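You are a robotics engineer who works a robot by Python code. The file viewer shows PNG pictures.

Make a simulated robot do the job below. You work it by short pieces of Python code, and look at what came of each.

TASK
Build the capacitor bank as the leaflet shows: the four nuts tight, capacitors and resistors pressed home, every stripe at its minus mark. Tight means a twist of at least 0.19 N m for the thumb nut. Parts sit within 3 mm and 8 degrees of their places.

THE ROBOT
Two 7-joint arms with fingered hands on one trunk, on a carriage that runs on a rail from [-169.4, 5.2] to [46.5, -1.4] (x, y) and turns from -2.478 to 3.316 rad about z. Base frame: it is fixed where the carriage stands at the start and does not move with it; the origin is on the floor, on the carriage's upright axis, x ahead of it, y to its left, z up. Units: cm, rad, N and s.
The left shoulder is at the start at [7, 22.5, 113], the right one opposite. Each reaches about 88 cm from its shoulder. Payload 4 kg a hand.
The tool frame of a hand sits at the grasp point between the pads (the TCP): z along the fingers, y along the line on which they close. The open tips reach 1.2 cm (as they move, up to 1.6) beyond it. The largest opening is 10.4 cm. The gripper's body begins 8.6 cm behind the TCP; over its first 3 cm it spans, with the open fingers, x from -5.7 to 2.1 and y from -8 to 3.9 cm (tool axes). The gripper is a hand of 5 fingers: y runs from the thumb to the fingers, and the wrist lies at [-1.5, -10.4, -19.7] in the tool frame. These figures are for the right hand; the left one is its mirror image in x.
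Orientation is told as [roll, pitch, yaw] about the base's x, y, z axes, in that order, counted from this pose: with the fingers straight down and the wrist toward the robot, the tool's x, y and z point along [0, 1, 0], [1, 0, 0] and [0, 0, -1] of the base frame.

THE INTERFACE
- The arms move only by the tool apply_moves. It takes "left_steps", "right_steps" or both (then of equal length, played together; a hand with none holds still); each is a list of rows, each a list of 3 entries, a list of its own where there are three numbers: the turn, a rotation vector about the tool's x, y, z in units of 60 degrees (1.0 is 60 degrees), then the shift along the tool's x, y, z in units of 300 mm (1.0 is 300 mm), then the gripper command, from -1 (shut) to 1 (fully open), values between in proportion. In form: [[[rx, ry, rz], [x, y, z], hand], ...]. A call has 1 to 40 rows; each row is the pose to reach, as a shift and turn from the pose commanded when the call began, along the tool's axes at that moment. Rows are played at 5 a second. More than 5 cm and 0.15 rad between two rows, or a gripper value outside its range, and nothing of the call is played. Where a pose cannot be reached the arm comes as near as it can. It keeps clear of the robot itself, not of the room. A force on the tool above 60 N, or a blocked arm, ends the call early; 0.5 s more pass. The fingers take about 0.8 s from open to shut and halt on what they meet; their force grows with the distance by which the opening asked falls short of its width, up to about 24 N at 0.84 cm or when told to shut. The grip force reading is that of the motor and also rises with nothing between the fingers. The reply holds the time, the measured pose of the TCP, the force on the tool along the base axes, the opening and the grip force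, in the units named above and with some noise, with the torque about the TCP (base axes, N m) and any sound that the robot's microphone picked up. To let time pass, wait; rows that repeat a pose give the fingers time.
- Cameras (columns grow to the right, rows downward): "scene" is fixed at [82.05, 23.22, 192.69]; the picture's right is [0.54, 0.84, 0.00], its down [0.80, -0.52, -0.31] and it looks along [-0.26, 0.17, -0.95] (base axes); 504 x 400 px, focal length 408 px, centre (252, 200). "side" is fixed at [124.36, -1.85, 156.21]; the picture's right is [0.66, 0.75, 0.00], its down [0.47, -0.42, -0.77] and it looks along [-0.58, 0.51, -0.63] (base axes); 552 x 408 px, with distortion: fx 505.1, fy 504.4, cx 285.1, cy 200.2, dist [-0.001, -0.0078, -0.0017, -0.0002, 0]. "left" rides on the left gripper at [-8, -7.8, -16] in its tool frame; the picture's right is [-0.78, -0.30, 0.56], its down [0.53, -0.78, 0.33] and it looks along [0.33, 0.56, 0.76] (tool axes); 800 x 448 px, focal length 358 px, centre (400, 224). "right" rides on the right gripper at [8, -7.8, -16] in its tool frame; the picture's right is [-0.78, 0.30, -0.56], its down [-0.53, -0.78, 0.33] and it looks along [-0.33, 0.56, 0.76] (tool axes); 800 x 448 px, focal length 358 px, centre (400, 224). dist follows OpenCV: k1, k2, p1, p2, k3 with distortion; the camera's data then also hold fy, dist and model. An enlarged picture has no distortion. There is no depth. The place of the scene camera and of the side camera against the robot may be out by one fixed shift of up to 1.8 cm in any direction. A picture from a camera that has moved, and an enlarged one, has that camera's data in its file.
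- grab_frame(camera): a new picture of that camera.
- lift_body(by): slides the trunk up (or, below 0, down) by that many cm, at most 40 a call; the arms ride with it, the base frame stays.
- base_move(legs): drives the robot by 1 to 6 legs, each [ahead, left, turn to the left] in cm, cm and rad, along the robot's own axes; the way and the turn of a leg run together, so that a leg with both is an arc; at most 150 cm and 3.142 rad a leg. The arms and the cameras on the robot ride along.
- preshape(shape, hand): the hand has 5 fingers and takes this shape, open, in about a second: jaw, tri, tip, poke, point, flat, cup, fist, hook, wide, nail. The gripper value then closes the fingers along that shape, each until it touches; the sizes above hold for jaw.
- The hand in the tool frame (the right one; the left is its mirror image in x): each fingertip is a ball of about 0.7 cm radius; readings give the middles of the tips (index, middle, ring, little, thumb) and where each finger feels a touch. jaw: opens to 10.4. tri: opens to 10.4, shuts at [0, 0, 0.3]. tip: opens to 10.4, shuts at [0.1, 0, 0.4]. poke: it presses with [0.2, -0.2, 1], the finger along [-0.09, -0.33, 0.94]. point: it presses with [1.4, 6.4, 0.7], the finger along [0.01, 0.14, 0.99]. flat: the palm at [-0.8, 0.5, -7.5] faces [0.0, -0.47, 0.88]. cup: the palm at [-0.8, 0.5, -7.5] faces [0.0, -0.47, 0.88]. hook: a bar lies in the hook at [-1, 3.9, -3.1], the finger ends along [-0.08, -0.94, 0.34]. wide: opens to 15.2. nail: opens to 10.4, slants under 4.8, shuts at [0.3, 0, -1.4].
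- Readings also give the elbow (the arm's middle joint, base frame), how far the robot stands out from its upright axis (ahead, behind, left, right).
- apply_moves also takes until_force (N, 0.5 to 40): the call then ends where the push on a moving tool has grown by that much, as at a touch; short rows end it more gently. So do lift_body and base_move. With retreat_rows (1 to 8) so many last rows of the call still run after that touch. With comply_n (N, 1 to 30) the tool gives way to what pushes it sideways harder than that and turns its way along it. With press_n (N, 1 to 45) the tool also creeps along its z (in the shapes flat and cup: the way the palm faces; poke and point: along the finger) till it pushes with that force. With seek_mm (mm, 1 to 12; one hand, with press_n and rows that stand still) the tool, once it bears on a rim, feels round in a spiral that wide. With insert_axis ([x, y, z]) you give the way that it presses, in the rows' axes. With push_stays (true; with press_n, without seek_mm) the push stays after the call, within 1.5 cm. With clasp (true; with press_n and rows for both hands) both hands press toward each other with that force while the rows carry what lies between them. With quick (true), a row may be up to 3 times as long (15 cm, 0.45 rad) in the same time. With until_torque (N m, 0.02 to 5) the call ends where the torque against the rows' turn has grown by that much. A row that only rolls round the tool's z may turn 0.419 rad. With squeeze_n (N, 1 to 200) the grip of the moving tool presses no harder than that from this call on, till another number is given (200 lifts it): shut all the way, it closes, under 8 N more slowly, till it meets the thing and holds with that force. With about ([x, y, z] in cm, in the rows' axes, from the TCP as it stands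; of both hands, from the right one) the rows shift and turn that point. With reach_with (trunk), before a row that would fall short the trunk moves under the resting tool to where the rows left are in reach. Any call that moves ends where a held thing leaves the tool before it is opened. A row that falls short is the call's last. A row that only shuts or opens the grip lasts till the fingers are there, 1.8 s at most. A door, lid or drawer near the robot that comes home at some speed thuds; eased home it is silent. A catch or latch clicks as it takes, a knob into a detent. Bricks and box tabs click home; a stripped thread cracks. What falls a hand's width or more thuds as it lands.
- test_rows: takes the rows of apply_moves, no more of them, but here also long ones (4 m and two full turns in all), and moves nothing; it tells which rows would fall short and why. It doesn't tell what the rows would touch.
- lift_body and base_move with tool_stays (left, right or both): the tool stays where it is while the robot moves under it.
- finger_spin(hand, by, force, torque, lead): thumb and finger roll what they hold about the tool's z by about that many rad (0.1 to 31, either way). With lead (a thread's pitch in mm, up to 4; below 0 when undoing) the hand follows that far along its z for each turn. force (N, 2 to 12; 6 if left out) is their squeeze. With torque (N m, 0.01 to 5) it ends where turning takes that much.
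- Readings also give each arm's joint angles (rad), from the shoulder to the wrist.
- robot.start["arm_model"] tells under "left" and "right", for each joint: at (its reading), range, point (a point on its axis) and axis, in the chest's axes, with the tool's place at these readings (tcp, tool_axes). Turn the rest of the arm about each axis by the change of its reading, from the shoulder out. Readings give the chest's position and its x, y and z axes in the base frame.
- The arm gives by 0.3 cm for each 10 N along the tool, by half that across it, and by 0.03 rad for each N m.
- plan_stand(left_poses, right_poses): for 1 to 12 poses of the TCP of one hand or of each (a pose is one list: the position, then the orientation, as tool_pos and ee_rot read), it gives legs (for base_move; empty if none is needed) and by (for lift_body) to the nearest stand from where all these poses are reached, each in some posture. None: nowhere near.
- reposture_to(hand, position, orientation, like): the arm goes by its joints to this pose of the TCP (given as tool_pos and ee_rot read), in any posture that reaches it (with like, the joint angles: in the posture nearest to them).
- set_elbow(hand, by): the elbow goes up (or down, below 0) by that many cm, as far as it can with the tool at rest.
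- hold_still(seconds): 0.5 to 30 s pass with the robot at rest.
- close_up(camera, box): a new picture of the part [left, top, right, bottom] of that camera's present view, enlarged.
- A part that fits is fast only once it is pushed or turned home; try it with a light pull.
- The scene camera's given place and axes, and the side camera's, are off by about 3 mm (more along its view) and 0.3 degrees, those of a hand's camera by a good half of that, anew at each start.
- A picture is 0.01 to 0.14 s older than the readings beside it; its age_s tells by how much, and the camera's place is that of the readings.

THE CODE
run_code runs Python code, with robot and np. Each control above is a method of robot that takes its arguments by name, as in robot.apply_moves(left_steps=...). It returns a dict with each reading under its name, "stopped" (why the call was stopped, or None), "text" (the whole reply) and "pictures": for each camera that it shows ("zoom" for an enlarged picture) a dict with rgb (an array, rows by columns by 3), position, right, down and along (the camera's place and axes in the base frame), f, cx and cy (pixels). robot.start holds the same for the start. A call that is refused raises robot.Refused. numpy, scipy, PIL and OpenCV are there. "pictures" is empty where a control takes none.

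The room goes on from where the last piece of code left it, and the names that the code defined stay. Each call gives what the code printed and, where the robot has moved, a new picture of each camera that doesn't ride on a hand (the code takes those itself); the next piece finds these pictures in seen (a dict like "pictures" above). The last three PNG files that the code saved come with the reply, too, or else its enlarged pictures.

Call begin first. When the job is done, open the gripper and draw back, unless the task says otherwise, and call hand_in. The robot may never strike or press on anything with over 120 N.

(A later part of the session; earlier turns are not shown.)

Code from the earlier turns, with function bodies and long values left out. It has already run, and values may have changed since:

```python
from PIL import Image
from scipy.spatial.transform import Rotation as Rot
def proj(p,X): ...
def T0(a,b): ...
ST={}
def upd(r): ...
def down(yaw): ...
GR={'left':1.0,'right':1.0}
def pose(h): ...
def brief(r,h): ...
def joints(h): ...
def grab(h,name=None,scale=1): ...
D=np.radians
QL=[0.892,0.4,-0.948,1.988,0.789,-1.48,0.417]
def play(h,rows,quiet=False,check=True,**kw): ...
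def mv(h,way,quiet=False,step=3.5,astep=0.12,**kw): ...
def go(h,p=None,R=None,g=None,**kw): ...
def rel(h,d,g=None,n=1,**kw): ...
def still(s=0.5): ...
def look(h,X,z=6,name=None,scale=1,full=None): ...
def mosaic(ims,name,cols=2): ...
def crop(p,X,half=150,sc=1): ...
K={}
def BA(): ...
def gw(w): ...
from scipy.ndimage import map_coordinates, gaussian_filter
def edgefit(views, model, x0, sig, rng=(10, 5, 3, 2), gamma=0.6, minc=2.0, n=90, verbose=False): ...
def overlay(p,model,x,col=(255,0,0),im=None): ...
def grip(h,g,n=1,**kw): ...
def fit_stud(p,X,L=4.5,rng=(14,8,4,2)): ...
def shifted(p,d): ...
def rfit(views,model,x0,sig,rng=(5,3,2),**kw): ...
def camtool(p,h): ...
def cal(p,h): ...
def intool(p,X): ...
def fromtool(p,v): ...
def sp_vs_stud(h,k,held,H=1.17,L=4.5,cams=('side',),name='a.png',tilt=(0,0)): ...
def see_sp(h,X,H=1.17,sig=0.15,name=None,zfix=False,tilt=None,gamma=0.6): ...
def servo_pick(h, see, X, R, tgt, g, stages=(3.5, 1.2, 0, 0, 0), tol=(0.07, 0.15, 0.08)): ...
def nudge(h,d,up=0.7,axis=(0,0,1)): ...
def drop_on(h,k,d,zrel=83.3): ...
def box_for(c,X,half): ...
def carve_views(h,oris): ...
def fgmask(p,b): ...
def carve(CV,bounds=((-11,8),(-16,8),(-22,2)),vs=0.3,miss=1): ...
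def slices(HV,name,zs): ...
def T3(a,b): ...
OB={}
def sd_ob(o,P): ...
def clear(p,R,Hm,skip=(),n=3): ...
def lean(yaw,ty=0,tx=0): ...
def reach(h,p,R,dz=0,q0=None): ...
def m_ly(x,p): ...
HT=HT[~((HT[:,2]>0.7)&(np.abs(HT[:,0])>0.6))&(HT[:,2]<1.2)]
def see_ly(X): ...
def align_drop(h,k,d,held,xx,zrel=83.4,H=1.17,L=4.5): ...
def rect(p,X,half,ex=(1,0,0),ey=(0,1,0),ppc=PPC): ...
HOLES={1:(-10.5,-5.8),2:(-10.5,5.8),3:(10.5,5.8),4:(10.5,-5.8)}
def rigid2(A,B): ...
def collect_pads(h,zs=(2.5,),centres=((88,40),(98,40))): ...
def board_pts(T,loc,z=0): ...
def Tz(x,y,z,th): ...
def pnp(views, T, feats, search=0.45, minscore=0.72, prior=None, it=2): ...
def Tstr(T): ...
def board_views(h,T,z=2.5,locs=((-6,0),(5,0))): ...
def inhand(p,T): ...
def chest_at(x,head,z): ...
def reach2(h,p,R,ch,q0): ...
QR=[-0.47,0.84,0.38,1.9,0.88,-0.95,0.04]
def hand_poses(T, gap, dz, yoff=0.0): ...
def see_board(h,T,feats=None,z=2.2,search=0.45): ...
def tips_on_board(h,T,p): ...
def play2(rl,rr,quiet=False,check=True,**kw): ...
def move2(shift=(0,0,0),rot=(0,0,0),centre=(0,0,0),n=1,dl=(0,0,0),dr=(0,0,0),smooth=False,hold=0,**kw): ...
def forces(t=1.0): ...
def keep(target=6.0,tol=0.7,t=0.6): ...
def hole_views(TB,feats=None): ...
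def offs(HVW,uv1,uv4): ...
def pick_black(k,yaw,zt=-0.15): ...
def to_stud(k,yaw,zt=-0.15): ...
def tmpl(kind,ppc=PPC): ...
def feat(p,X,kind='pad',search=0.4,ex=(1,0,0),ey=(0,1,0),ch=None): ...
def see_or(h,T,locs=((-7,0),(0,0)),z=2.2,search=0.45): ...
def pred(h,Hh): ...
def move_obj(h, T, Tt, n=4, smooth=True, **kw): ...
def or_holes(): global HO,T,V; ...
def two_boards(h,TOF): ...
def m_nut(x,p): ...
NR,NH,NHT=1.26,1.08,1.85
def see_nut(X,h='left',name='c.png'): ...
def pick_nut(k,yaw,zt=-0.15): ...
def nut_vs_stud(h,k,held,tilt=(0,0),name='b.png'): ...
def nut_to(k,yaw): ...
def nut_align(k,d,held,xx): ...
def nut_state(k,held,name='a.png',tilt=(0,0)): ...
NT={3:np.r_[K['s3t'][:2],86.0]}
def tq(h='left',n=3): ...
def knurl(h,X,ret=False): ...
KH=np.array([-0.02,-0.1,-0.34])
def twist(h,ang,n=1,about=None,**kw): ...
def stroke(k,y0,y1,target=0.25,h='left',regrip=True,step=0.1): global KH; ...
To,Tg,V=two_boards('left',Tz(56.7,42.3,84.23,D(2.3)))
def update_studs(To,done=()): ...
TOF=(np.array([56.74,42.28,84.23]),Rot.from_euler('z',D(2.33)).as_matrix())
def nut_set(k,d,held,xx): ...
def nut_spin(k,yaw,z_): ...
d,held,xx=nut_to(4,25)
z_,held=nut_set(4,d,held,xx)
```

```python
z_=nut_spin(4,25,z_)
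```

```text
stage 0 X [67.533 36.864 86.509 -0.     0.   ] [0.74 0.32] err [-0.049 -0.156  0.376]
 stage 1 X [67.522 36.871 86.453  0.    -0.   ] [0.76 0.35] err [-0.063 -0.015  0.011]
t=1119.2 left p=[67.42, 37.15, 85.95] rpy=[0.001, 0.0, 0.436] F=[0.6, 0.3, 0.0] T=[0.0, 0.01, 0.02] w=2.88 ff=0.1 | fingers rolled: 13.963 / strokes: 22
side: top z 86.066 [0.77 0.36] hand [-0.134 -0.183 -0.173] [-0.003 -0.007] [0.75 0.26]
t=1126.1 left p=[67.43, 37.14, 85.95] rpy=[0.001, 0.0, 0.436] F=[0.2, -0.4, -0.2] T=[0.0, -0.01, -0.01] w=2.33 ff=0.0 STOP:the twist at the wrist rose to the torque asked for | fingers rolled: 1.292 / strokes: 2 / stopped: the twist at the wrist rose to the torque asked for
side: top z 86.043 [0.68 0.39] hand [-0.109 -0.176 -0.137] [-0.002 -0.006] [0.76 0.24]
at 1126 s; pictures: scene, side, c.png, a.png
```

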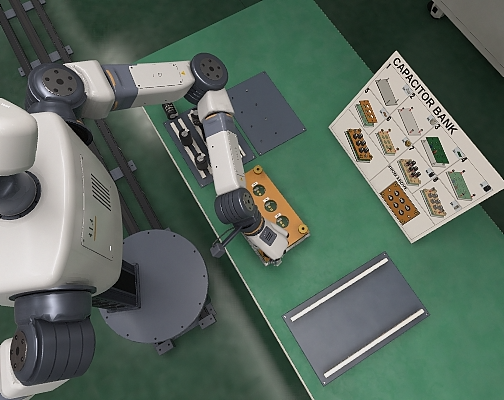

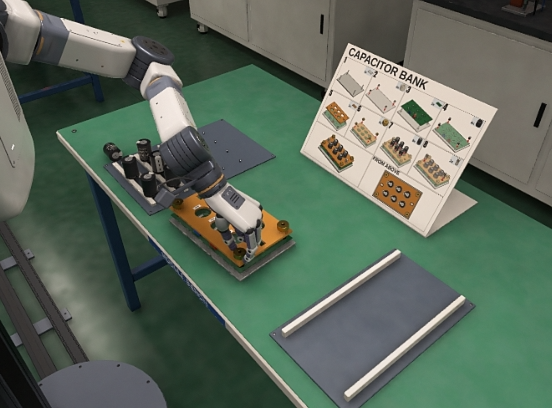

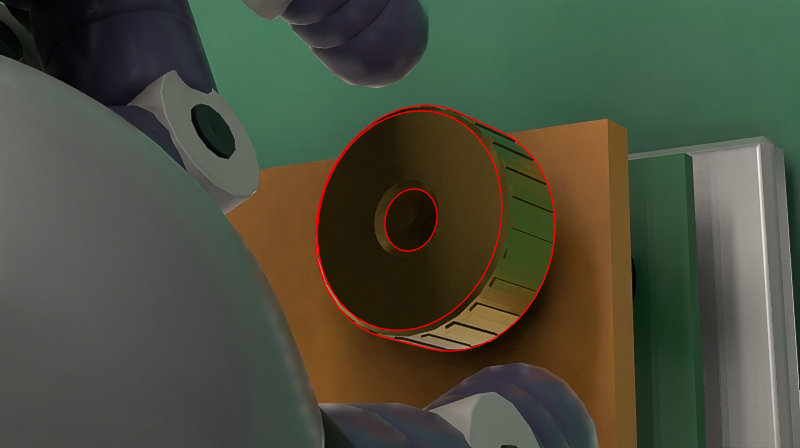

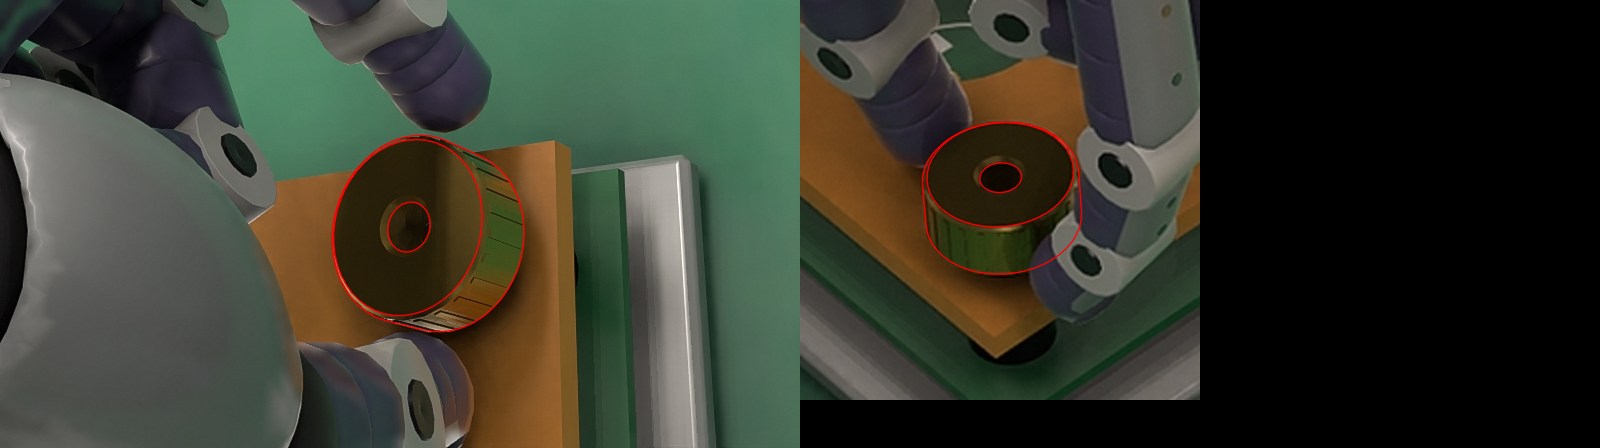

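```python
grip('left',gw(3.9),quiet=True); rel('left',[0,0,3],n=2,quiet=True); rel('left',[0,0,6],quiet=True)
r=upd(robot.preshape(shape='tri',hand='left')); GR['left']=1; print(ST['left_fingertips'],ST['left_gripper_width'])
ims=[]
for w in (5,3.9,3,2.5,2,1.5,1,0):
    grip('left',gw(w),n=3,quiet=True); print(w,ST['left_gripper_width'],ST['left_fingertips'],ST['left_finger_force'])
    if w in (3.9,2.5): 
        ims.append(look('left',fromtool(cal(grab('left'),'left'),[0,0,0]),z=2.5)['rgb']); ims.append(crop(look('side',pose('left')[0]+[0,0,2],z=4),pose('left')[0]+[0,0,2],200,1)['rgb'])
mosaic(ims,'a.png',2)
grip('left',gw(3.9),quiet=True)
```

```text
[[-0.82, 5.85, 0.32], [0.86, 5.41, 0.41], [2.42, -0.74, -5.51], [3.58, -0.78, -6.18], [-0.11, -5.96, 0.23]] 9.5
5 4.94 [[-0.87, 3.2, 0.46], [0.92, 3.18, 0.41], [2.46, -0.7, -5.5], [3.67, -0.82, -6.18], [0.02, -3.24, 0.28]] 0.0
3.9 3.97 [[-0.9, 2.59, 0.39], [0.92, 2.67, 0.26], [2.46, -0.7, -5.5], [3.67, -0.82, -6.18], [-0.03, -2.82, 0.33]] 0.0
3 2.98 [[-0.82, 2.22, 0.4], [0.89, 2.22, 0.34], [2.47, -0.72, -5.6], [3.6, -0.79, -6.25], [0.03, -2.14, 0.35]] 0.1
2.5 2.44 [[-0.92, 1.9, 0.34], [0.88, 1.92, 0.43], [2.47, -0.72, -5.6], [3.6, -0.79, -6.25], [0.05, -2.09, 0.31]] 0.0
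2 2.01 [[-0.92, 1.63, 0.37], [0.83, 1.72, 0.43], [2.45, -0.68, -5.54], [3.6, -0.79, -6.25], [0.0, -1.76, 0.21]] 0.0
1.5 1.43 [[-0.73, 1.37, 0.48], [0.91, 1.45, 0.43], [2.45, -0.68, -5.54], [3.6, -0.79, -6.25], [-0.03, -1.5, 0.29]] 0.1
1 1.1 [[-0.88, 1.2, 0.33], [0.9, 1.24, 0.43], [2.45, -0.69, -5.57], [3.69, -0.83, -6.18], [-0.09, -1.29, 0.35]] 0.1
0 0.02 [[-0.99, 0.42, 0.34], [0.78, 0.43, 0.36], [2.43, -0.72, -5.97], [3.59, -0.82, -6.5], [-0.05, -0.36, 0.3]] 6.0
at 1144 s; pictures: scene, side, a.png
```

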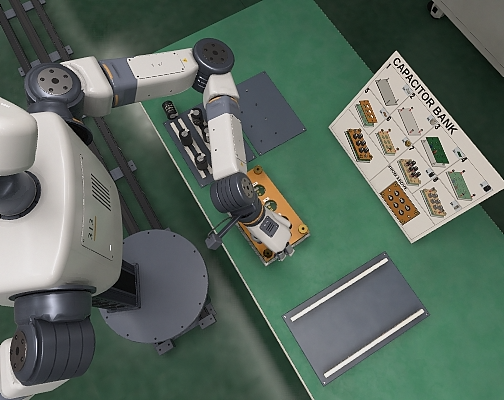

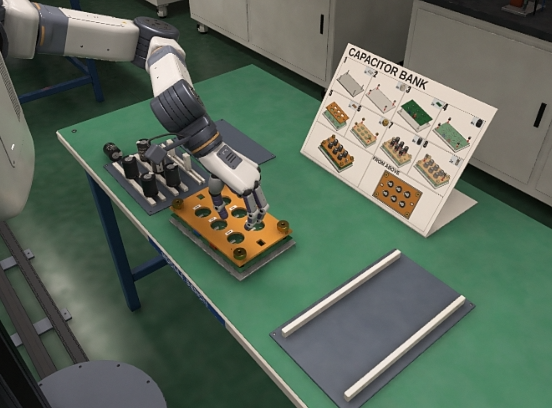

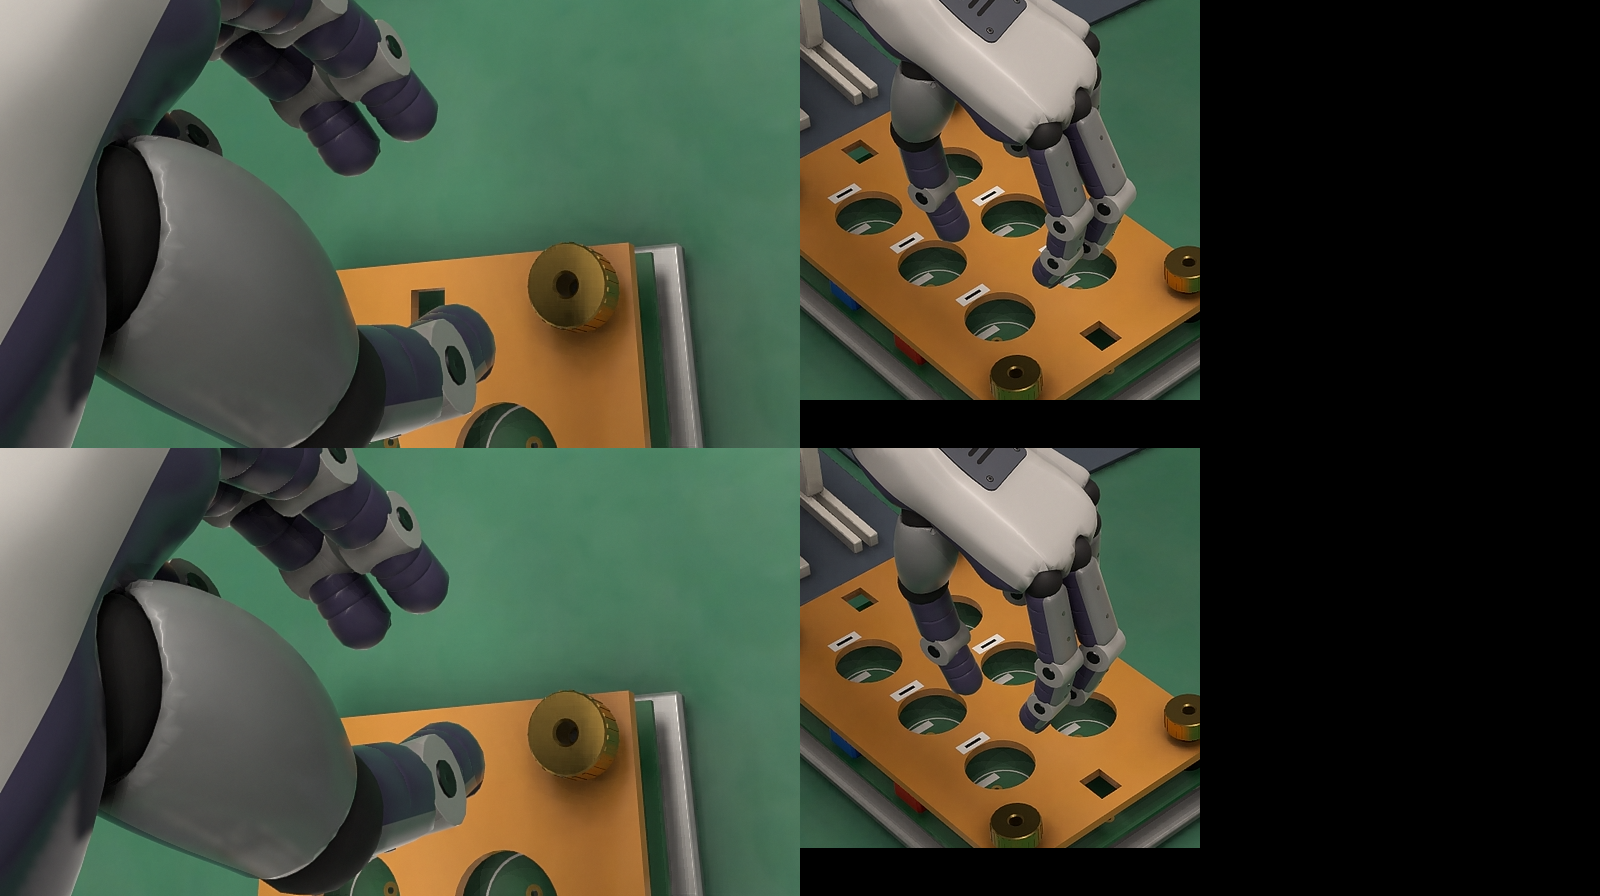

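```python
TRI=[0.0,0.03,-0.35]
def stroke3(k,y0,y1,target=0.25,h='left',regrip=True,step=0.15,first=False):
    global KH,T0
    if regrip:
        if not first:
            grip(h,gw(3.9),squeeze_n=7,quiet=True)
        xx,pz=servo_pick(h,lambda X:see_nut(X,h),NT[k],down(D(y0)),TRI,gw(3.9),stages=(2.5,0.6,0,0,0) if first else (0.4,0,0,0),tol=(0.08,0.08,0.1))
        KH=intool(pz,xx[:3]); T0=tq(h,4); print('zero',T0)
        grip(h,-1,squeeze_n=7,quiet=True); grip(h,-1,squeeze_n=200,n=3,quiet=True); t_,f_=tq(h); print('gripped',t_,f_,ST[h+'_gripper_width'],ST[h+'_fingertips'],'knurl %.1f'%knurl(h,NT[k])[0])
    w0=ST[h+'_gripper_width']
    while ST[h+'_ee_rot'][2]>D(y1):
        r=twist(h,step,n=2,quiet=True); t_,f_=tq(h)
        if t_[2]>target-0.03: t2,f2=tq(h,6); t_=(3*t_+6*t2)/9
        print(' yaw %.2f'%ST[h+'_ee_rot'][2],'Tz %.3f'%t_[2],f_.round(1),'w',ST[h+'_gripper_width'],ST[h+'_finger_force'],'z',ST[h+'_tool_pos'][2],'knurl %.1f'%knurl(h,NT[k])[0],[l[12:] for l in ST['text'].split('\n') if 'touch' in l or 'sound' in l or 'heard' in l])
        if t_[2]>=target: return True
        if abs(f_[2])>8 or ST[h+'_gripper_width']<w0-0.5 or np.hypot(*f_[:2])>7: return None
    return False
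go('left',[*NT[4][:2],92],down(D(55)),quiet=True); joints('left')
res=stroke3(4,55,15,first=True); print(res)
z=look('left',NT[4],z=3,name='a.png')
```

```text
left q [ 1.045  0.272 -1.499  1.983  0.435 -1.609  1.419] margin [1.92 0.67 1.07 0.53 2.43 0.4  1.58] elbow [31.73, 43.68, 108.67] chest z 125.2
 stage 0 X [67.525 36.893 86.184  0.     0.   ] [0.74 0.45] err [0.023 0.046 2.37 ]
 stage 1 X [67.529 36.857 86.1   -0.    -0.   ] [0.77 0.36] err [-0.014 -0.03   0.536]
 stage 2 X [67.505 36.816 86.184  0.     0.   ] [0.71 0.5 ] err [ 0.018 -0.005  0.069]
zero (array([-0.005, -0.012,  0.005]), array([ 0.01, -0.02,  0.03]))
gripped [ 0.003 -0.007 -0.023] [ 2.237 -1.403 -0.26 ] 1.64 [[-0.94, 1.14, 0.32], [1.06, 1.52, 0.28], [2.41, -0.36, -6.55], [3.64, -0.66, -7.01], [-0.09, -1.61, 0.22]] knurl 5.7
 yaw 0.81 Tz 0.057 [ 2.8 -2.2 -0.2] w 1.59 23.8 z 85.66 knurl 2.8 ['[[-0.57, 0.97, 0.43], [0.78, 1.1, 0.28], -, -, [0.03, -1.14, 0.21]]']
 yaw 0.66 Tz 0.060 [ 1.6 -3.7  0.1] w 1.58 24.4 z 85.62 knurl 6.6 ['[[-0.5, 0.93, 0.34], [0.82, 1.18, 0.32], -, -, [0.23, -1.25, 0.24]]']
 yaw 0.51 Tz 0.050 [ 2.4 -4.5  0.1] w 1.67 23.8 z 85.65 knurl -5.2 ['[[-0.57, 0.98, 0.37], [0.89, 1.16, 0.28], -, -, [0.16, -1.07, 0.19]]']
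 yaw 0.36 Tz 0.043 [ 0.6 -4.8 -0.4] w 1.58 24.3 z 85.68 knurl 0.5 ['[[-0.63, 0.99, 0.45], [1.12, 1.02, 0.11], -, -, [0.25, -1.02, 0.18]]']
 yaw 0.21 Tz 0.090 [-0.4 -3.2  0.1] w 1.49 24.2 z 85.73 knurl 2.8 ['[[-0.58, 0.92, 0.37], [0.64, 1.09, 0.26], -, -, [0.54, -1.16, 0.15]]']
False
at 1166 s; pictures: scene, side, c.png, a.png
```

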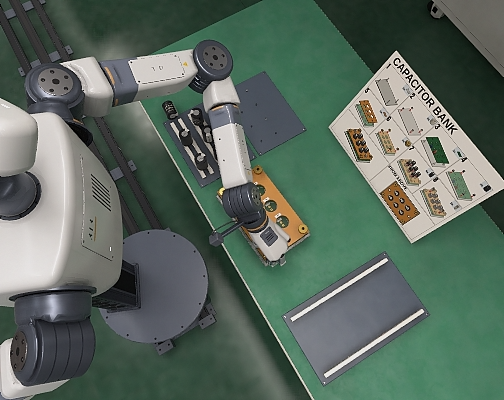

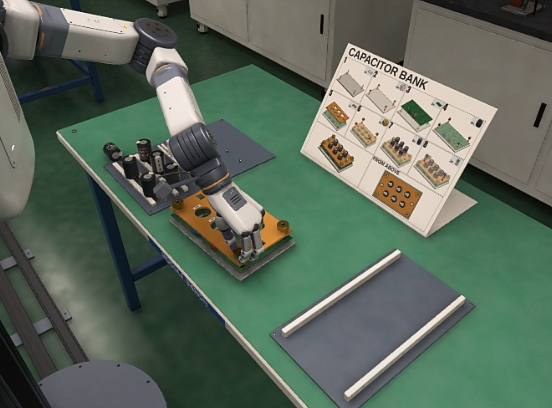

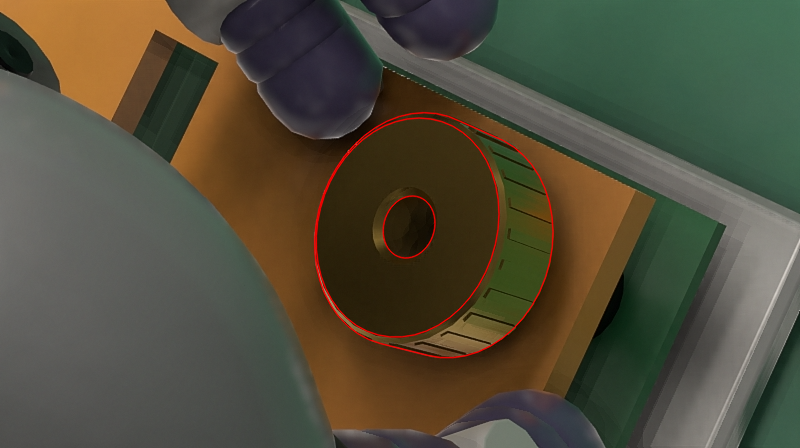

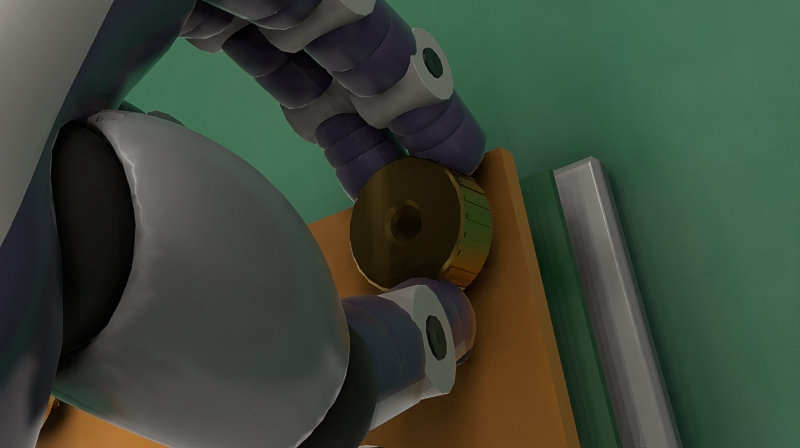

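```python
def twist(h,ang,n=1,about=None,f=None,**kw):
    about=KH if about is None else about; rows=[]
    sh=np.zeros(3) if f is None else pose(h)[1].T@np.r_[f[:2],0]*0.015
    for i in range(1,n+1):
        Q=Rot.from_rotvec([0,0,ang*i/n]).as_matrix(); s=about-Q@about+sh*i/n
        rows.append([[0,0,ang*i/n/(np.pi/3)],(s/30).tolist(),GR[h]])
    return play(h,rows,**kw)
def stroke3(k,y0,y1,target=0.25,h='left',regrip=True,step=0.15,first=False):
    global KH,T0
    f_=None
    if regrip:
        if not first:
            twist(h,-0.04,quiet=True); grip(h,gw(3.9),squeeze_n=7,quiet=True)
        xx,pz=servo_pick(h,lambda X:see_nut(X,h),NT[k],down(D(y0)),TRI,gw(3.9),stages=(2.5,0.6,0,0,0) if first else (0.4,0,0,0),tol=(0.08,0.08,0.1))
        KH=intool(pz,xx[:3]); T0=tq(h,4); print('zero',T0)
        grip(h,-1,squeeze_n=7,quiet=True); grip(h,-1,squeeze_n=200,n=3,quiet=True); t_,f_=tq(h); print('gripped',t_,f_,ST[h+'_gripper_width'],'knurl %.1f'%knurl(h,NT[k])[0])
    w0=ST[h+'_gripper_width']
    while ST[h+'_ee_rot'][2]>D(y1):
        r=twist(h,step,n=2,f=f_,quiet=True); snd=[l for l in r['text'].split('\n') if 'sound' in l or 'hear' in l or 'crack' in l]; t_,f_=tq(h)
        if t_[2]>target-0.03: t2,f2=tq(h,6); t_=(3*t_+6*t2)/9
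        print(' yaw %.2f'%ST[h+'_ee_rot'][2],'Tz %.3f'%t_[2],f_.round(1),'w',ST[h+'_gripper_width'],ST[h+'_finger_force'],'z',ST[h+'_tool_pos'][2],'knurl %.1f'%knurl(h,NT[k])[0],[l[12:] for l in ST['text'].split('\n') if 'touch' in l],snd)
        if t_[2]>=target: return True
        if abs(f_[2])>8 or ST[h+'_gripper_width']<w0-0.5 or np.hypot(*f_[:2])>7: return None
    return False
res=stroke3(4,55,-5); print(res)
z=look('left',NT[4],z=3,name='a.png')
```

```text
stage 0 X [67.575 36.757 86.088 -0.    -0.   ] [0.75 0.26] err [ 0.058 -0.055  0.299]
 stage 1 X [67.494 36.8   86.1    0.    -0.   ] [0.75 0.32] err [0.058 0.042 0.086]
zero (array([ 0.003,  0.01 , -0.012]), array([-0.045,  0.128,  0.062]))
gripped [ 0.02   0.007 -0.03 ] [ 1.573 -0.747  0.38 ] 1.69 knurl 2.1
 yaw 0.81 Tz 0.027 [ 1.  -2.7 -0.1] w 1.54 23.3 z 85.83 knurl -0.3 ['[[-0.57, 0.92, 0.25], [0.77, 1.26, 0.39], -, -, [-0.02, -1.15, 0.12]]'] []
 yaw 0.66 Tz 0.087 [ 2.4 -3.8 -0.1] w 1.44 24.5 z 85.7 knurl -2.5 ['[[-0.59, 0.82, 0.36], [0.8, 1.4, 0.37], -, -, [0.4, -1.01, 0.15]]'] []
 yaw 0.51 Tz 0.027 [ 1.8 -4.5  0.1] w 1.5 24.1 z 85.67 knurl -1.7 ['[[-0.62, 0.69, 0.28], [0.83, 1.32, 0.42], -, -, [0.3, -1.11, 0.17]]'] []
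 yaw 0.37 Tz 0.080 [ 0.4 -2.7 -0. ] w 1.5 23.4 z 85.79 knurl 0.3 ['[[-0.61, 0.81, 0.29], [0.62, 1.25, 0.28], -, -, [0.07, -1.04, 0.15]]'] []
 yaw 0.22 Tz 0.200 [-0.7 -0.2  0.3] w 1.46 23.8 z 85.77 knurl -4.6 ['[[-0.61, 0.69, 0.3], [0.55, 1.31, 0.36], -, -, [0.13, -1.13, 0.25]]'] []
 yaw 0.07 Tz 0.187 [-2.3 -1.7  0.1] w 1.45 24.0 z 85.73 knurl -6.4 ['[[-0.51, 0.79, 0.43], [0.66, 1.31, 0.24], -, -, [-0.06, -1.14, 0.21]]'] []
 yaw -0.08 Tz 0.187 [-3.8 -1.6  0. ] w 1.47 24.0 z 85.8 knurl 5.7 ['[[-0.58, 0.75, 0.33], [0.56, 1.28, 0.29], -, -, [0.09, -1.21, 0.2]]'] []
 yaw -0.24 Tz -0.013 [-3.8 -6.1 -0.1] w 1.38 24.0 z 85.79 knurl 2.4 ['[-, [1.31, 1.28, 0.29], -, -, [0.65, -0.95, 0.07]]'] []
None
at 1196 s; pictures: scene, side, c.png, a.png
```

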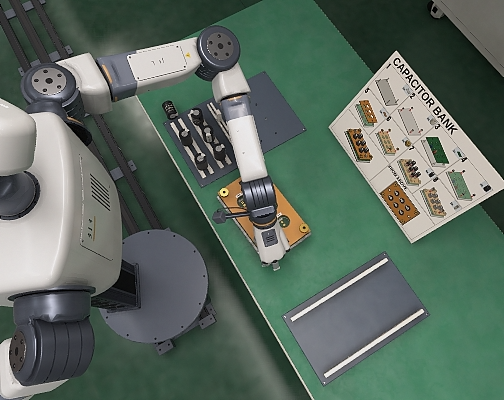

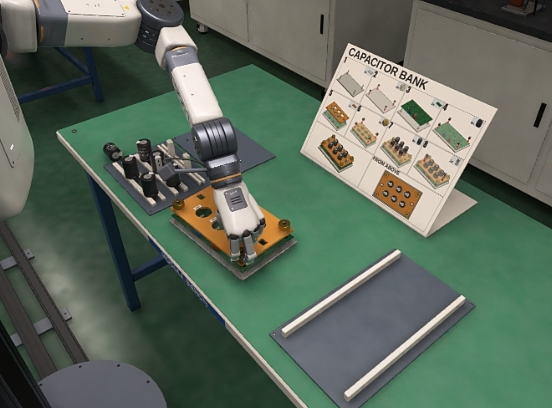

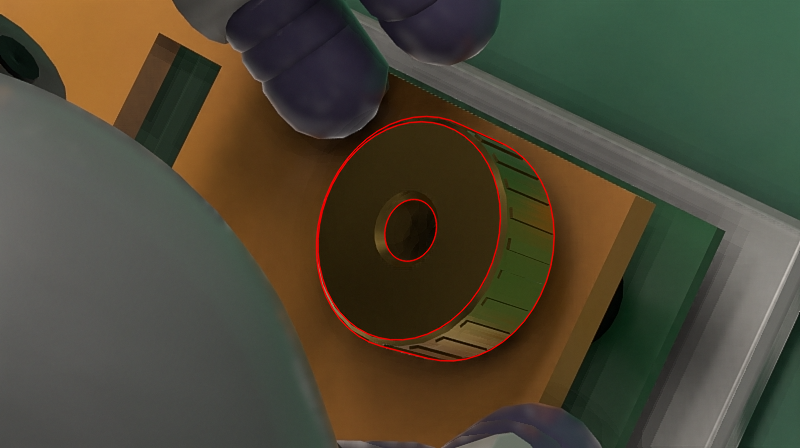

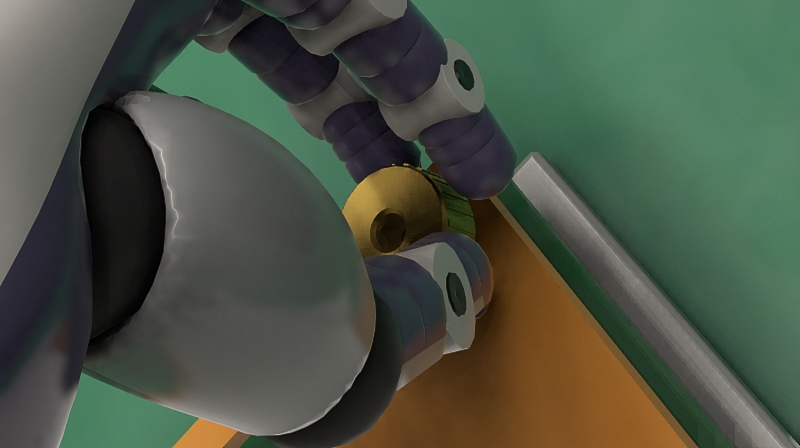

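```python
grip('left',gw(4.2),squeeze_n=7,quiet=True); brief(ST,'left'); rel('left',[0,0,3],n=2,quiet=True)
go('left',[*(NT[4][:2]+[-2,2]),94],down(D(25)),quiet=True); still()
To,Tg,V=two_boards('left',TOF)
mosaic([v['rgb'] for v in V],'a.png')
```

```text
t=1198.8 left p=[67.25, 36.24, 85.77] rpy=[-0.006, 0.003, -0.242] F=[-0.2, -0.5, 0.3] T=[0.0, 0.03, 0.01] w=4.28 ff=0.1 | left joints allow a turn about the tool's z of: [2.967, -2.793]
Traceback (most recent call last):
  File "code129", line 3, in <module>
    To,Tg,V=two_boards('left',TOF)
            ~~~~~~~~~~^^^^^^^^^^^^
  File "code98", line 5, in two_boards
    To,obs,e=pnp(V,TOF,OF); print('orange',Tstr(To),len(obs),e)
                                           ~~~~^^^^
  File "code63", line 25, in Tstr
    def Tstr(T): return '%s rot(deg) %s'%(T[0],np.degrees(Rot.from_matrix(T[1]).as_rotvec()))
                                          ~^^^
TypeError: 'NoneType' object is not subscriptable
at 1202 s; pictures: scene, side, 2272_zoom.png, 2273_zoom.png
```

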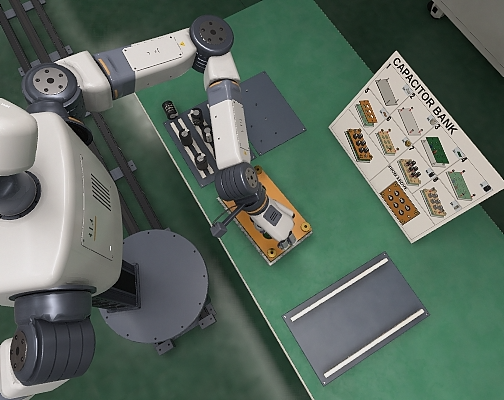

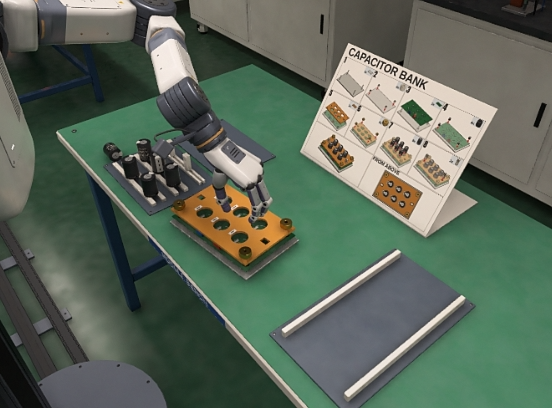

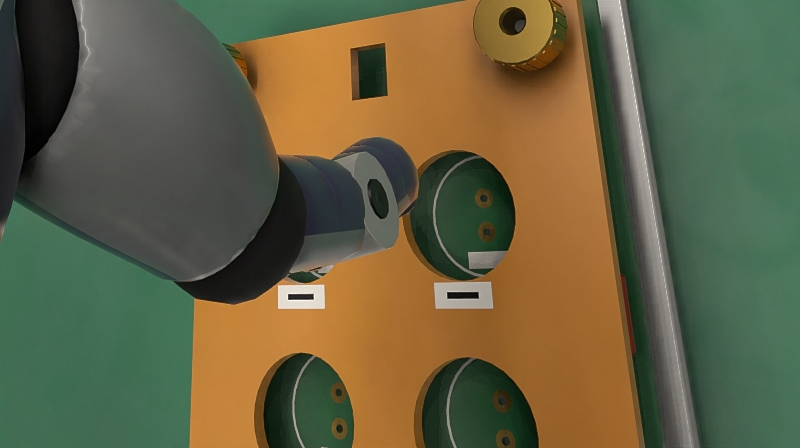

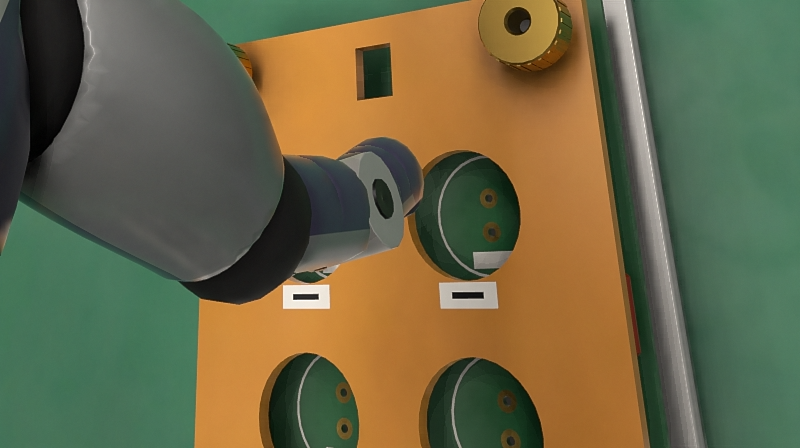

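```python
go('left',[62,52,99],down(D(25)),quiet=True); still()
def stack_pose(guess=None,show='a.png',wide=1.5):
    global TOF
    T=guess or TOF; P=[];ims=[];L=[]
    for k in range(1,5):
        X=board_pts(T,np.array(HOLES[k]))[0]; X[2]=86.05
        vs=[crop(look(c,X),X,100,2) for c in('side','scene')]
        best=None
        for dx,dy in ([(0,0)] if wide<0.5 else [(a,b) for a in(-wide*0.6,0,wide*0.6) for b in (-wide*0.6,0,wide*0.6)]):
            xs,q=rfit(vs,m_nut,np.r_[X[0]+dx,X[1]+dy,86.05,0,0,NR,NH,0.335],[0.25,0.25,0.03,1e-4,1e-4,1e-4,1e-4,1e-4],N=40)
            if best is None or q[0]>best[1][0]: best=(xs,q)
        xs,q=best; print(k,X,xs[:3],q); P.append(xs[:3]); ims+=[overlay(v,m_nut,xs) for v in vs]
    mosaic(ims,show,4); return np.array(P)
import time as _t; t0=_t.time()
Tgs=(TOF[0]+[0,0.6,0],Rot.from_euler('z',D(5)).as_matrix())
P=stack_pose(Tgs,wide=0); print(_t.time()-t0)
```

```text
1 [46.785 36.187 86.05 ] [47.127 36.082 86.088] [0.6  0.53]
2 [45.774 47.743 86.05 ] [46.095 47.598 86.071] [0.53 0.5 ]
3 [66.695 49.573 86.05 ] [66.935 49.42  86.056] [0.66 0.37]
4 [67.706 38.017 86.05 ] [67.937 37.92  86.017] [0.6  0.51]
46.99998688697815
at 1204 s; pictures: scene, side, a.png
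```

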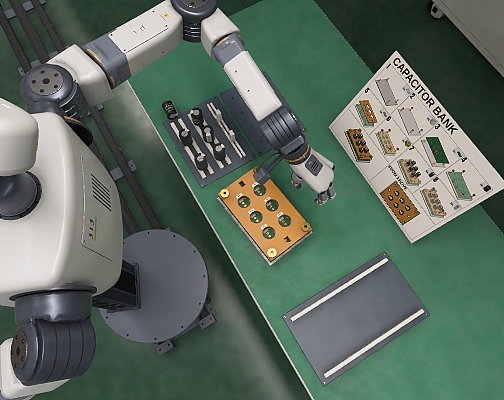

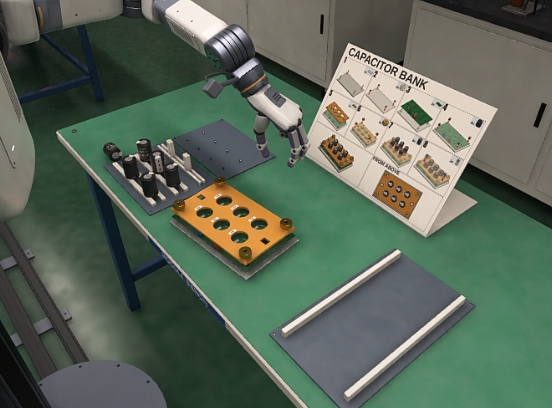

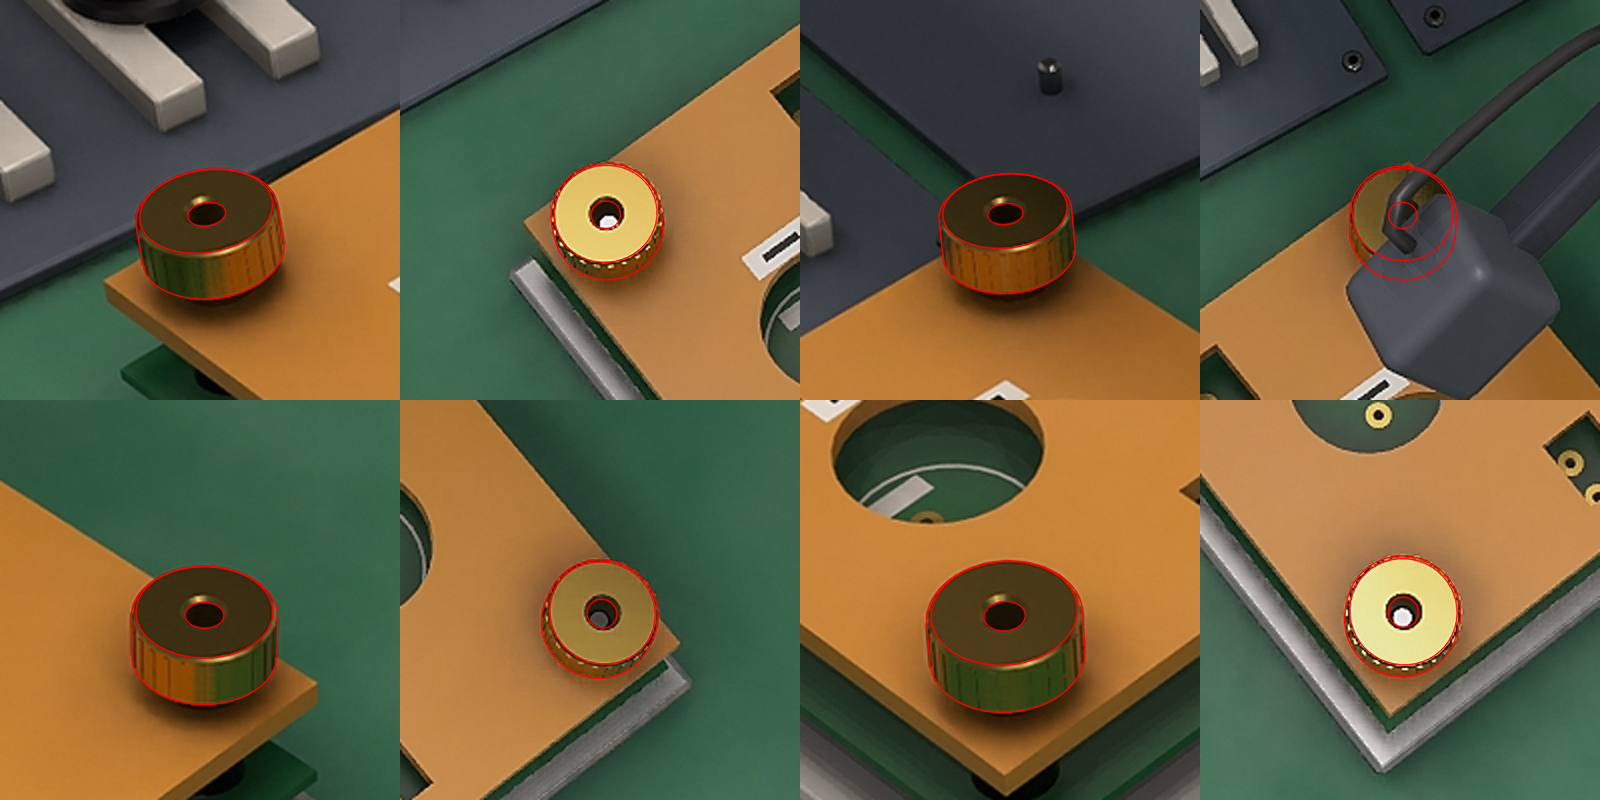

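```python
def set_stack(P):
    global TOF
    Lc=np.array([HOLES[k] for k in range(1,5)],float); c=P[:,:2].mean(0); Q=P[:,:2]-c
    a=np.arctan2((Lc[:,0]*Q[:,1]-Lc[:,1]*Q[:,0]).sum(),(Lc*Q).sum()); Rz=Rot.from_euler('z',a).as_matrix()
    TOF=(np.r_[c-Rz[:2,:2]@[0.07,0],TOF[0][2]],Rz); print('stack',Tstr(TOF))
    for k in range(1,5):
        NT[k]=np.r_[P[k-1,:2],86.05]; K['s%dt'%k]=np.r_[P[k-1,:2],85.31]; OB['s%d'%k]=('cyl',P[k-1,:2],1.3,86.1)
set_stack(P)
for head in (66,78,87):
    ch=chest_at(44,head,125)
    print(head)
    for k in (1,2): print(' L',k,[reach2('left',NT[k],down(D(y)),ch,QL) for y in (-10,15,40,65)])
    for k in (3,4): print(' R',k,[reach2('right',NT[k],down(D(y)),ch,QR) for y in (90,115,140,165)])
    print(' Rhold',[reach2('right',board_pts(TOF,(2.8,0))[0],down(D(y)),ch,QR) for y in (110,130,150)],' Lhold',[reach2('left',board_pts(TOF,(-2.8,0))[0],down(D(y)),ch,QL) for y in (10,30,50)])
```

```text
stack [56.953 42.749 84.23 ] rot(deg) [0.    0.    5.028]
66
 L 1 [0.31, 0.19, 0.11, 0.11]
 L 2 [0.64, 0.49, 0.38, 0.33]
 R 3 [0.71, 0.77, 0.77, 0.71]
 R 4 [0.44, 0.5, 0.63, 0.8]
 Rhold [0.68, 0.76, 0.77]  Lhold [0.51, 0.43, 0.39]
78
 L 1 [0.45, 0.32, 0.24, 0.23]
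 L 2 [0.82, 0.65, 0.53, 0.48]
 R 3 [0.65, 0.72, 0.87, 0.8]
 R 4 [0.29, 0.35, 0.47, 0.63]
 Rhold [0.51, 0.58, 0.69]  Lhold [0.67, 0.58, 0.54]
87
 L 1 [0.57, 0.43, 0.34, 0.33]
 L 2 [0.86, 0.79, 0.66, 0.6]
 R 3 [0.53, 0.6, 0.73, 0.84]
 R 4 [0.19, 0.26, 0.37, 0.52]
 Rhold [0.4, 0.47, 0.57]  Lhold [0.75, 0.71, 0.66]
at 1204 s; pictures: none, as the robot has not moved
```

```python
go('left',[56,46,102],down(D(25)),quiet=True)
r=upd(robot.base_move(legs=[[0,0,D(82)-ST['robot x, y, heading'][2]]])); brief(r,'left'); print(ST['robot x, y, heading'])
go('left',[*NT[2][:2],95],down(D(45)),quiet=True); joints('left')
r=upd(robot.preshape(shape='poke',hand='right')); GR['right']=1; print(ST['right_fingertips']); brief(r,'right')
PH=board_pts(TOF,(2.8,0))[0]; print(PH)
go('right',[80,30,103],down(D(130))); joints('right')
```

```text
t=1206.9 left p=[41.85, 47.68, 101.96] rpy=[-0.001, -0.001, 0.724] F=[0.7, 0.2, -0.5] T=[0.0, 0.04, -0.03] w=4.28 ff=0.1
[43.96, -1.2, 1.432]
left q [ 1.344  0.705 -1.648  2.066  0.815 -1.007  0.908] margin [1.62 1.11 0.92 0.45 2.05 1.   2.09] elbow [6.06, 37.62, 118.95] chest z 125.02
[[0.18, 0.3, 0.44], [-0.89, -0.21, -4.22], [-2.52, -0.69, -5.21], [-3.75, -0.82, -5.49], [1.14, 0.12, -3.97]]
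t=1210.3 right p=[92.97, 8.61, 95.17] rpy=[-0.003, 0.0, 1.65] F=[0.7, -0.2, -0.4] T=[0.01, 0.0, -0.01] w=0.01 ff=0.1
[59.743 42.994 84.23 ]
t=1212.5 right p=[79.94, 30.26, 102.98] rpy=[0.0, 0.001, 2.269] F=[-0.3, 0.2, -0.4] T=[0.0, -0.03, -0.01] w=0.01 ff=0.1 | right joints allow a turn about the tool's z of: [0.349, -3.316]
right q [-0.347  1.105  0.52   2.346  1.524 -1.346 -0.291] margin [0.8  1.46 2.05 0.17 1.34 0.66 2.71] elbow [97.42, -4.8, 110.74] chest z 125.02
at 1213 s; pictures: scene, side
```

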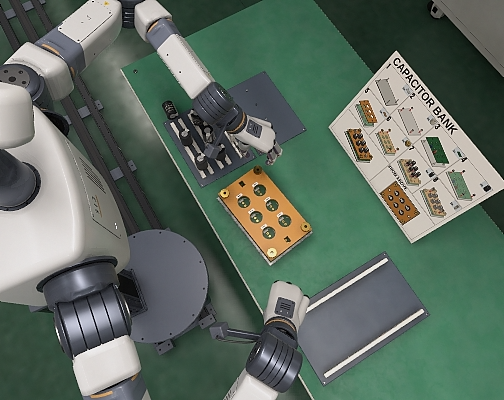

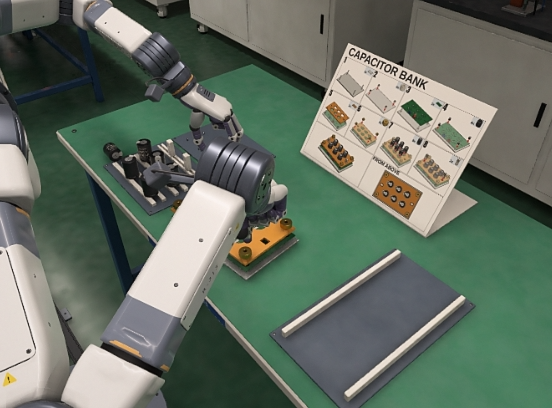

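```python
def poke_R(h,yaw):
    f=np.array([-0.09 if h=='right' else 0.09,-0.33,0.94]); f/=np.linalg.norm(f)
    Q=Rot.align_vectors([[0,0,1]],[f])[0].as_matrix()
    return down(D(yaw))@Q
def hold_down(h,loc,yaw,N=20):
    R=poke_R(h,yaw); tip=np.array([0.18 if h=='right' else -0.18,0.2,0.44]); X=board_pts(TOF,loc)[0]+[0,0,0.7]
    p=X-R@tip
    go(h,p+[0,0,7],R,quiet=True); go(h,p+[0,0,1.0],R,quiet=True)
    r=rel(h,[0,0,-1.6],n=8,until_force=3,quiet=True)
    r=grip(h,GR[h],n=12,press_n=N,push_stays=True); joints(h)
hold_down('right',(2.8,0),140)
```

```text
t=1220.2 right p=[60.38, 43.18, 85.1] rpy=[0.09, -0.351, 2.424] F=[0.1, 0.8, 16.8] T=[-0.1, -0.13, 0.04] w=0.01 ff=0.1 | right_touch: [[0.07, 0.29, 1.02], -, -, -, -] / right joints allow a turn about the tool's z of: [1.571, -3.142]
right q [ 0.14   0.641 -0.478  1.894  1.218 -0.834 -0.602] margin [1.29 1.04 2.09 0.62 1.64 1.17 2.4 ] elbow [87.41, 5.54, 97.45] chest z 125.01
at 1220 s; pictures: scene, side
```

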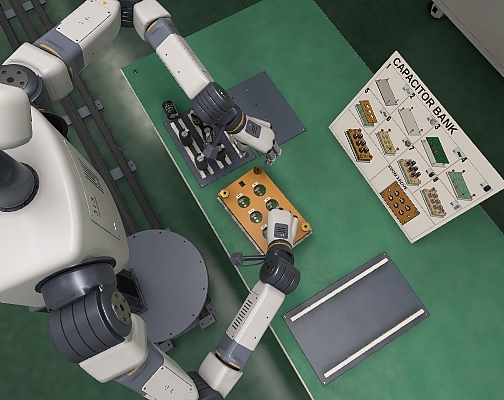

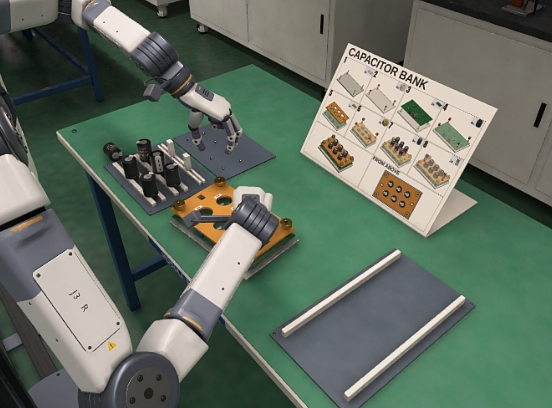

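```python
def strip(h,X):
    pz=look(h,X,z=5); xx,q=edgefit([pz],m_nut,np.r_[fromtool(pz,KH),0,0,NR,NH,0.335],[0.15,0.15,0.03,1e-4,1e-4,1e-4,1e-4,1e-4],rng=(16,8,3,2))
    c=xx[:3]; a0=np.arctan2(*(pz['position']-c)[[1,0]]); sg=1 if h=='left' else -1
    a=a0+sg*np.radians(np.arange(-30,70,0.125)); zs=np.linspace(0.1,1.0,36)
    P=c+np.stack([np.outer(np.ones(36),NR*np.cos(a)),np.outer(np.ones(36),NR*np.sin(a)),-np.outer(zs,np.ones(len(a)))],-1); uv=proj(pz,P)-0.5
    I=np.stack([map_coordinates(pz['rgb'][...,k].astype(float),[uv[...,1],uv[...,0]],order=1) for k in range(3)],-1)
    g=np.log(I[6:24].mean((0,2))+5); g=np.maximum(gaussian_filter(g,16)-g,0); w=np.exp(-0.5*((np.degrees(sg*(a-a0))-20)/18)**2)
    z=(g*w*np.exp(1j*24*a)).sum()
    return np.degrees(np.angle(z)/24),abs(z)/(g*w).sum(),(np.clip(I/255,0,1)**0.6*255).astype(np.uint8),intool(pz,c)
def regrip(k,y0,h='left',first=False,tgt=None):
    global KH,T0,STR
    if not first:
        twist(h,-0.04,quiet=True); grip(h,gw(3.9),squeeze_n=7,quiet=True)
    xx,pz=servo_pick(h,lambda X:see_nut(X,h),NT[k],down(D(y0)),TRI if tgt is None else tgt,gw(3.9),stages=(2.5,0.6,0,0,0) if first else (0.4,0,0,0),tol=(0.08,0.08,0.1))
    KH=intool(pz,xx[:3]); T0=tq(h,4); s=strip(h,NT[k]); STR=[s[2]]; print('zero',T0,'open knurl %.1f %.2f'%s[:2])
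    grip(h,-1,squeeze_n=7,quiet=True); grip(h,-1,squeeze_n=200,n=3,quiet=True); rep(k,h)
def rep(k,h,r=None):
    t0_=ST[h+'_torque'][2]; t_,f_=tq(h,2); s=strip(h,NT[k]); STR.append(s[2]); o='right' if h=='left' else 'left'
    print(' yaw %.1f'%np.degrees(ST[h+'_ee_rot'][2]),'Tz %.2f %.3f'%(t0_,t_[2]),'Ft',(pose(h)[1].T@f_).round(1),'w',ST[h+'_gripper_width'],'knurl %.1f %.2f'%s[:2],'nut',s[3].round(2),'hold',np.round(ST[o+'_mean force'],1),(r or {}).get('stopped') or '',[l for l in (r or ST)['text'].split('\n') if 'sound' in l or 'hear' in l or 'crack' in l])
    return t_,f_,s
print([clear(NT[2]-[0,0,0.35],down(D(y)),HT,('table','s2','orange','board','plate'),n=1) for y in (-10,15,40,60)])
regrip(2,55,first=True)
for i in range(12):
    r=twist('left',0.08,n=2,quiet=True); t_,f_,s=rep(2,'left',r)
    if t_[2]>0.25 or np.hypot(*f_[:2])>12 or np.hypot(*s[3][:2])>0.45: break
Image.fromarray(np.vstack(STR)).save('a.png')
```

```text
[[(4.95, 'rack', [-0.2, -2.8, 1.1])], [(4.94, 'rack', [0.4, -2.8, 1.1])], [(5.18, 'rack', [0.4, -2.8, 1.1])], [(5.59, 'rack', [0.4, -2.8, 1.1])]]
 stage 0 X [46.103 47.523 86.098  0.    -0.   ] [0.78 0.22] err [-0.109 -0.103  2.248]
 stage 1 X [46.17  47.472 86.09   0.    -0.   ] [0.76 0.31] err [-0.038 -0.075  0.636]
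 stage 2 X [45.978 47.697 86.185  0.     0.   ] [0.74 0.39] err [ 0.074  0.006 -0.002]
zero (array([-0.013,  0.008, -0.005]), array([-0.212,  0.133,  0.135])) open knurl 4.4 0.88
 yaw 55.5 Tz 0.01 0.020 Ft [  6.3   2.9 -17.3] w 0.0 knurl -3.6 0.47 nut [ 0.04  0.08 -0.35] hold [ 2.  -0.3 20. ]  []
 yaw 50.9 Tz -0.05 -0.025 Ft [ 13.7   5.  -16.3] w 0.0 knurl 7.0 0.35 nut [ 0.08  0.03 -0.35] hold [ 2.4  0.2 19.9]  []
at 1232 s; pictures: scene, side, c.png, a.png
```

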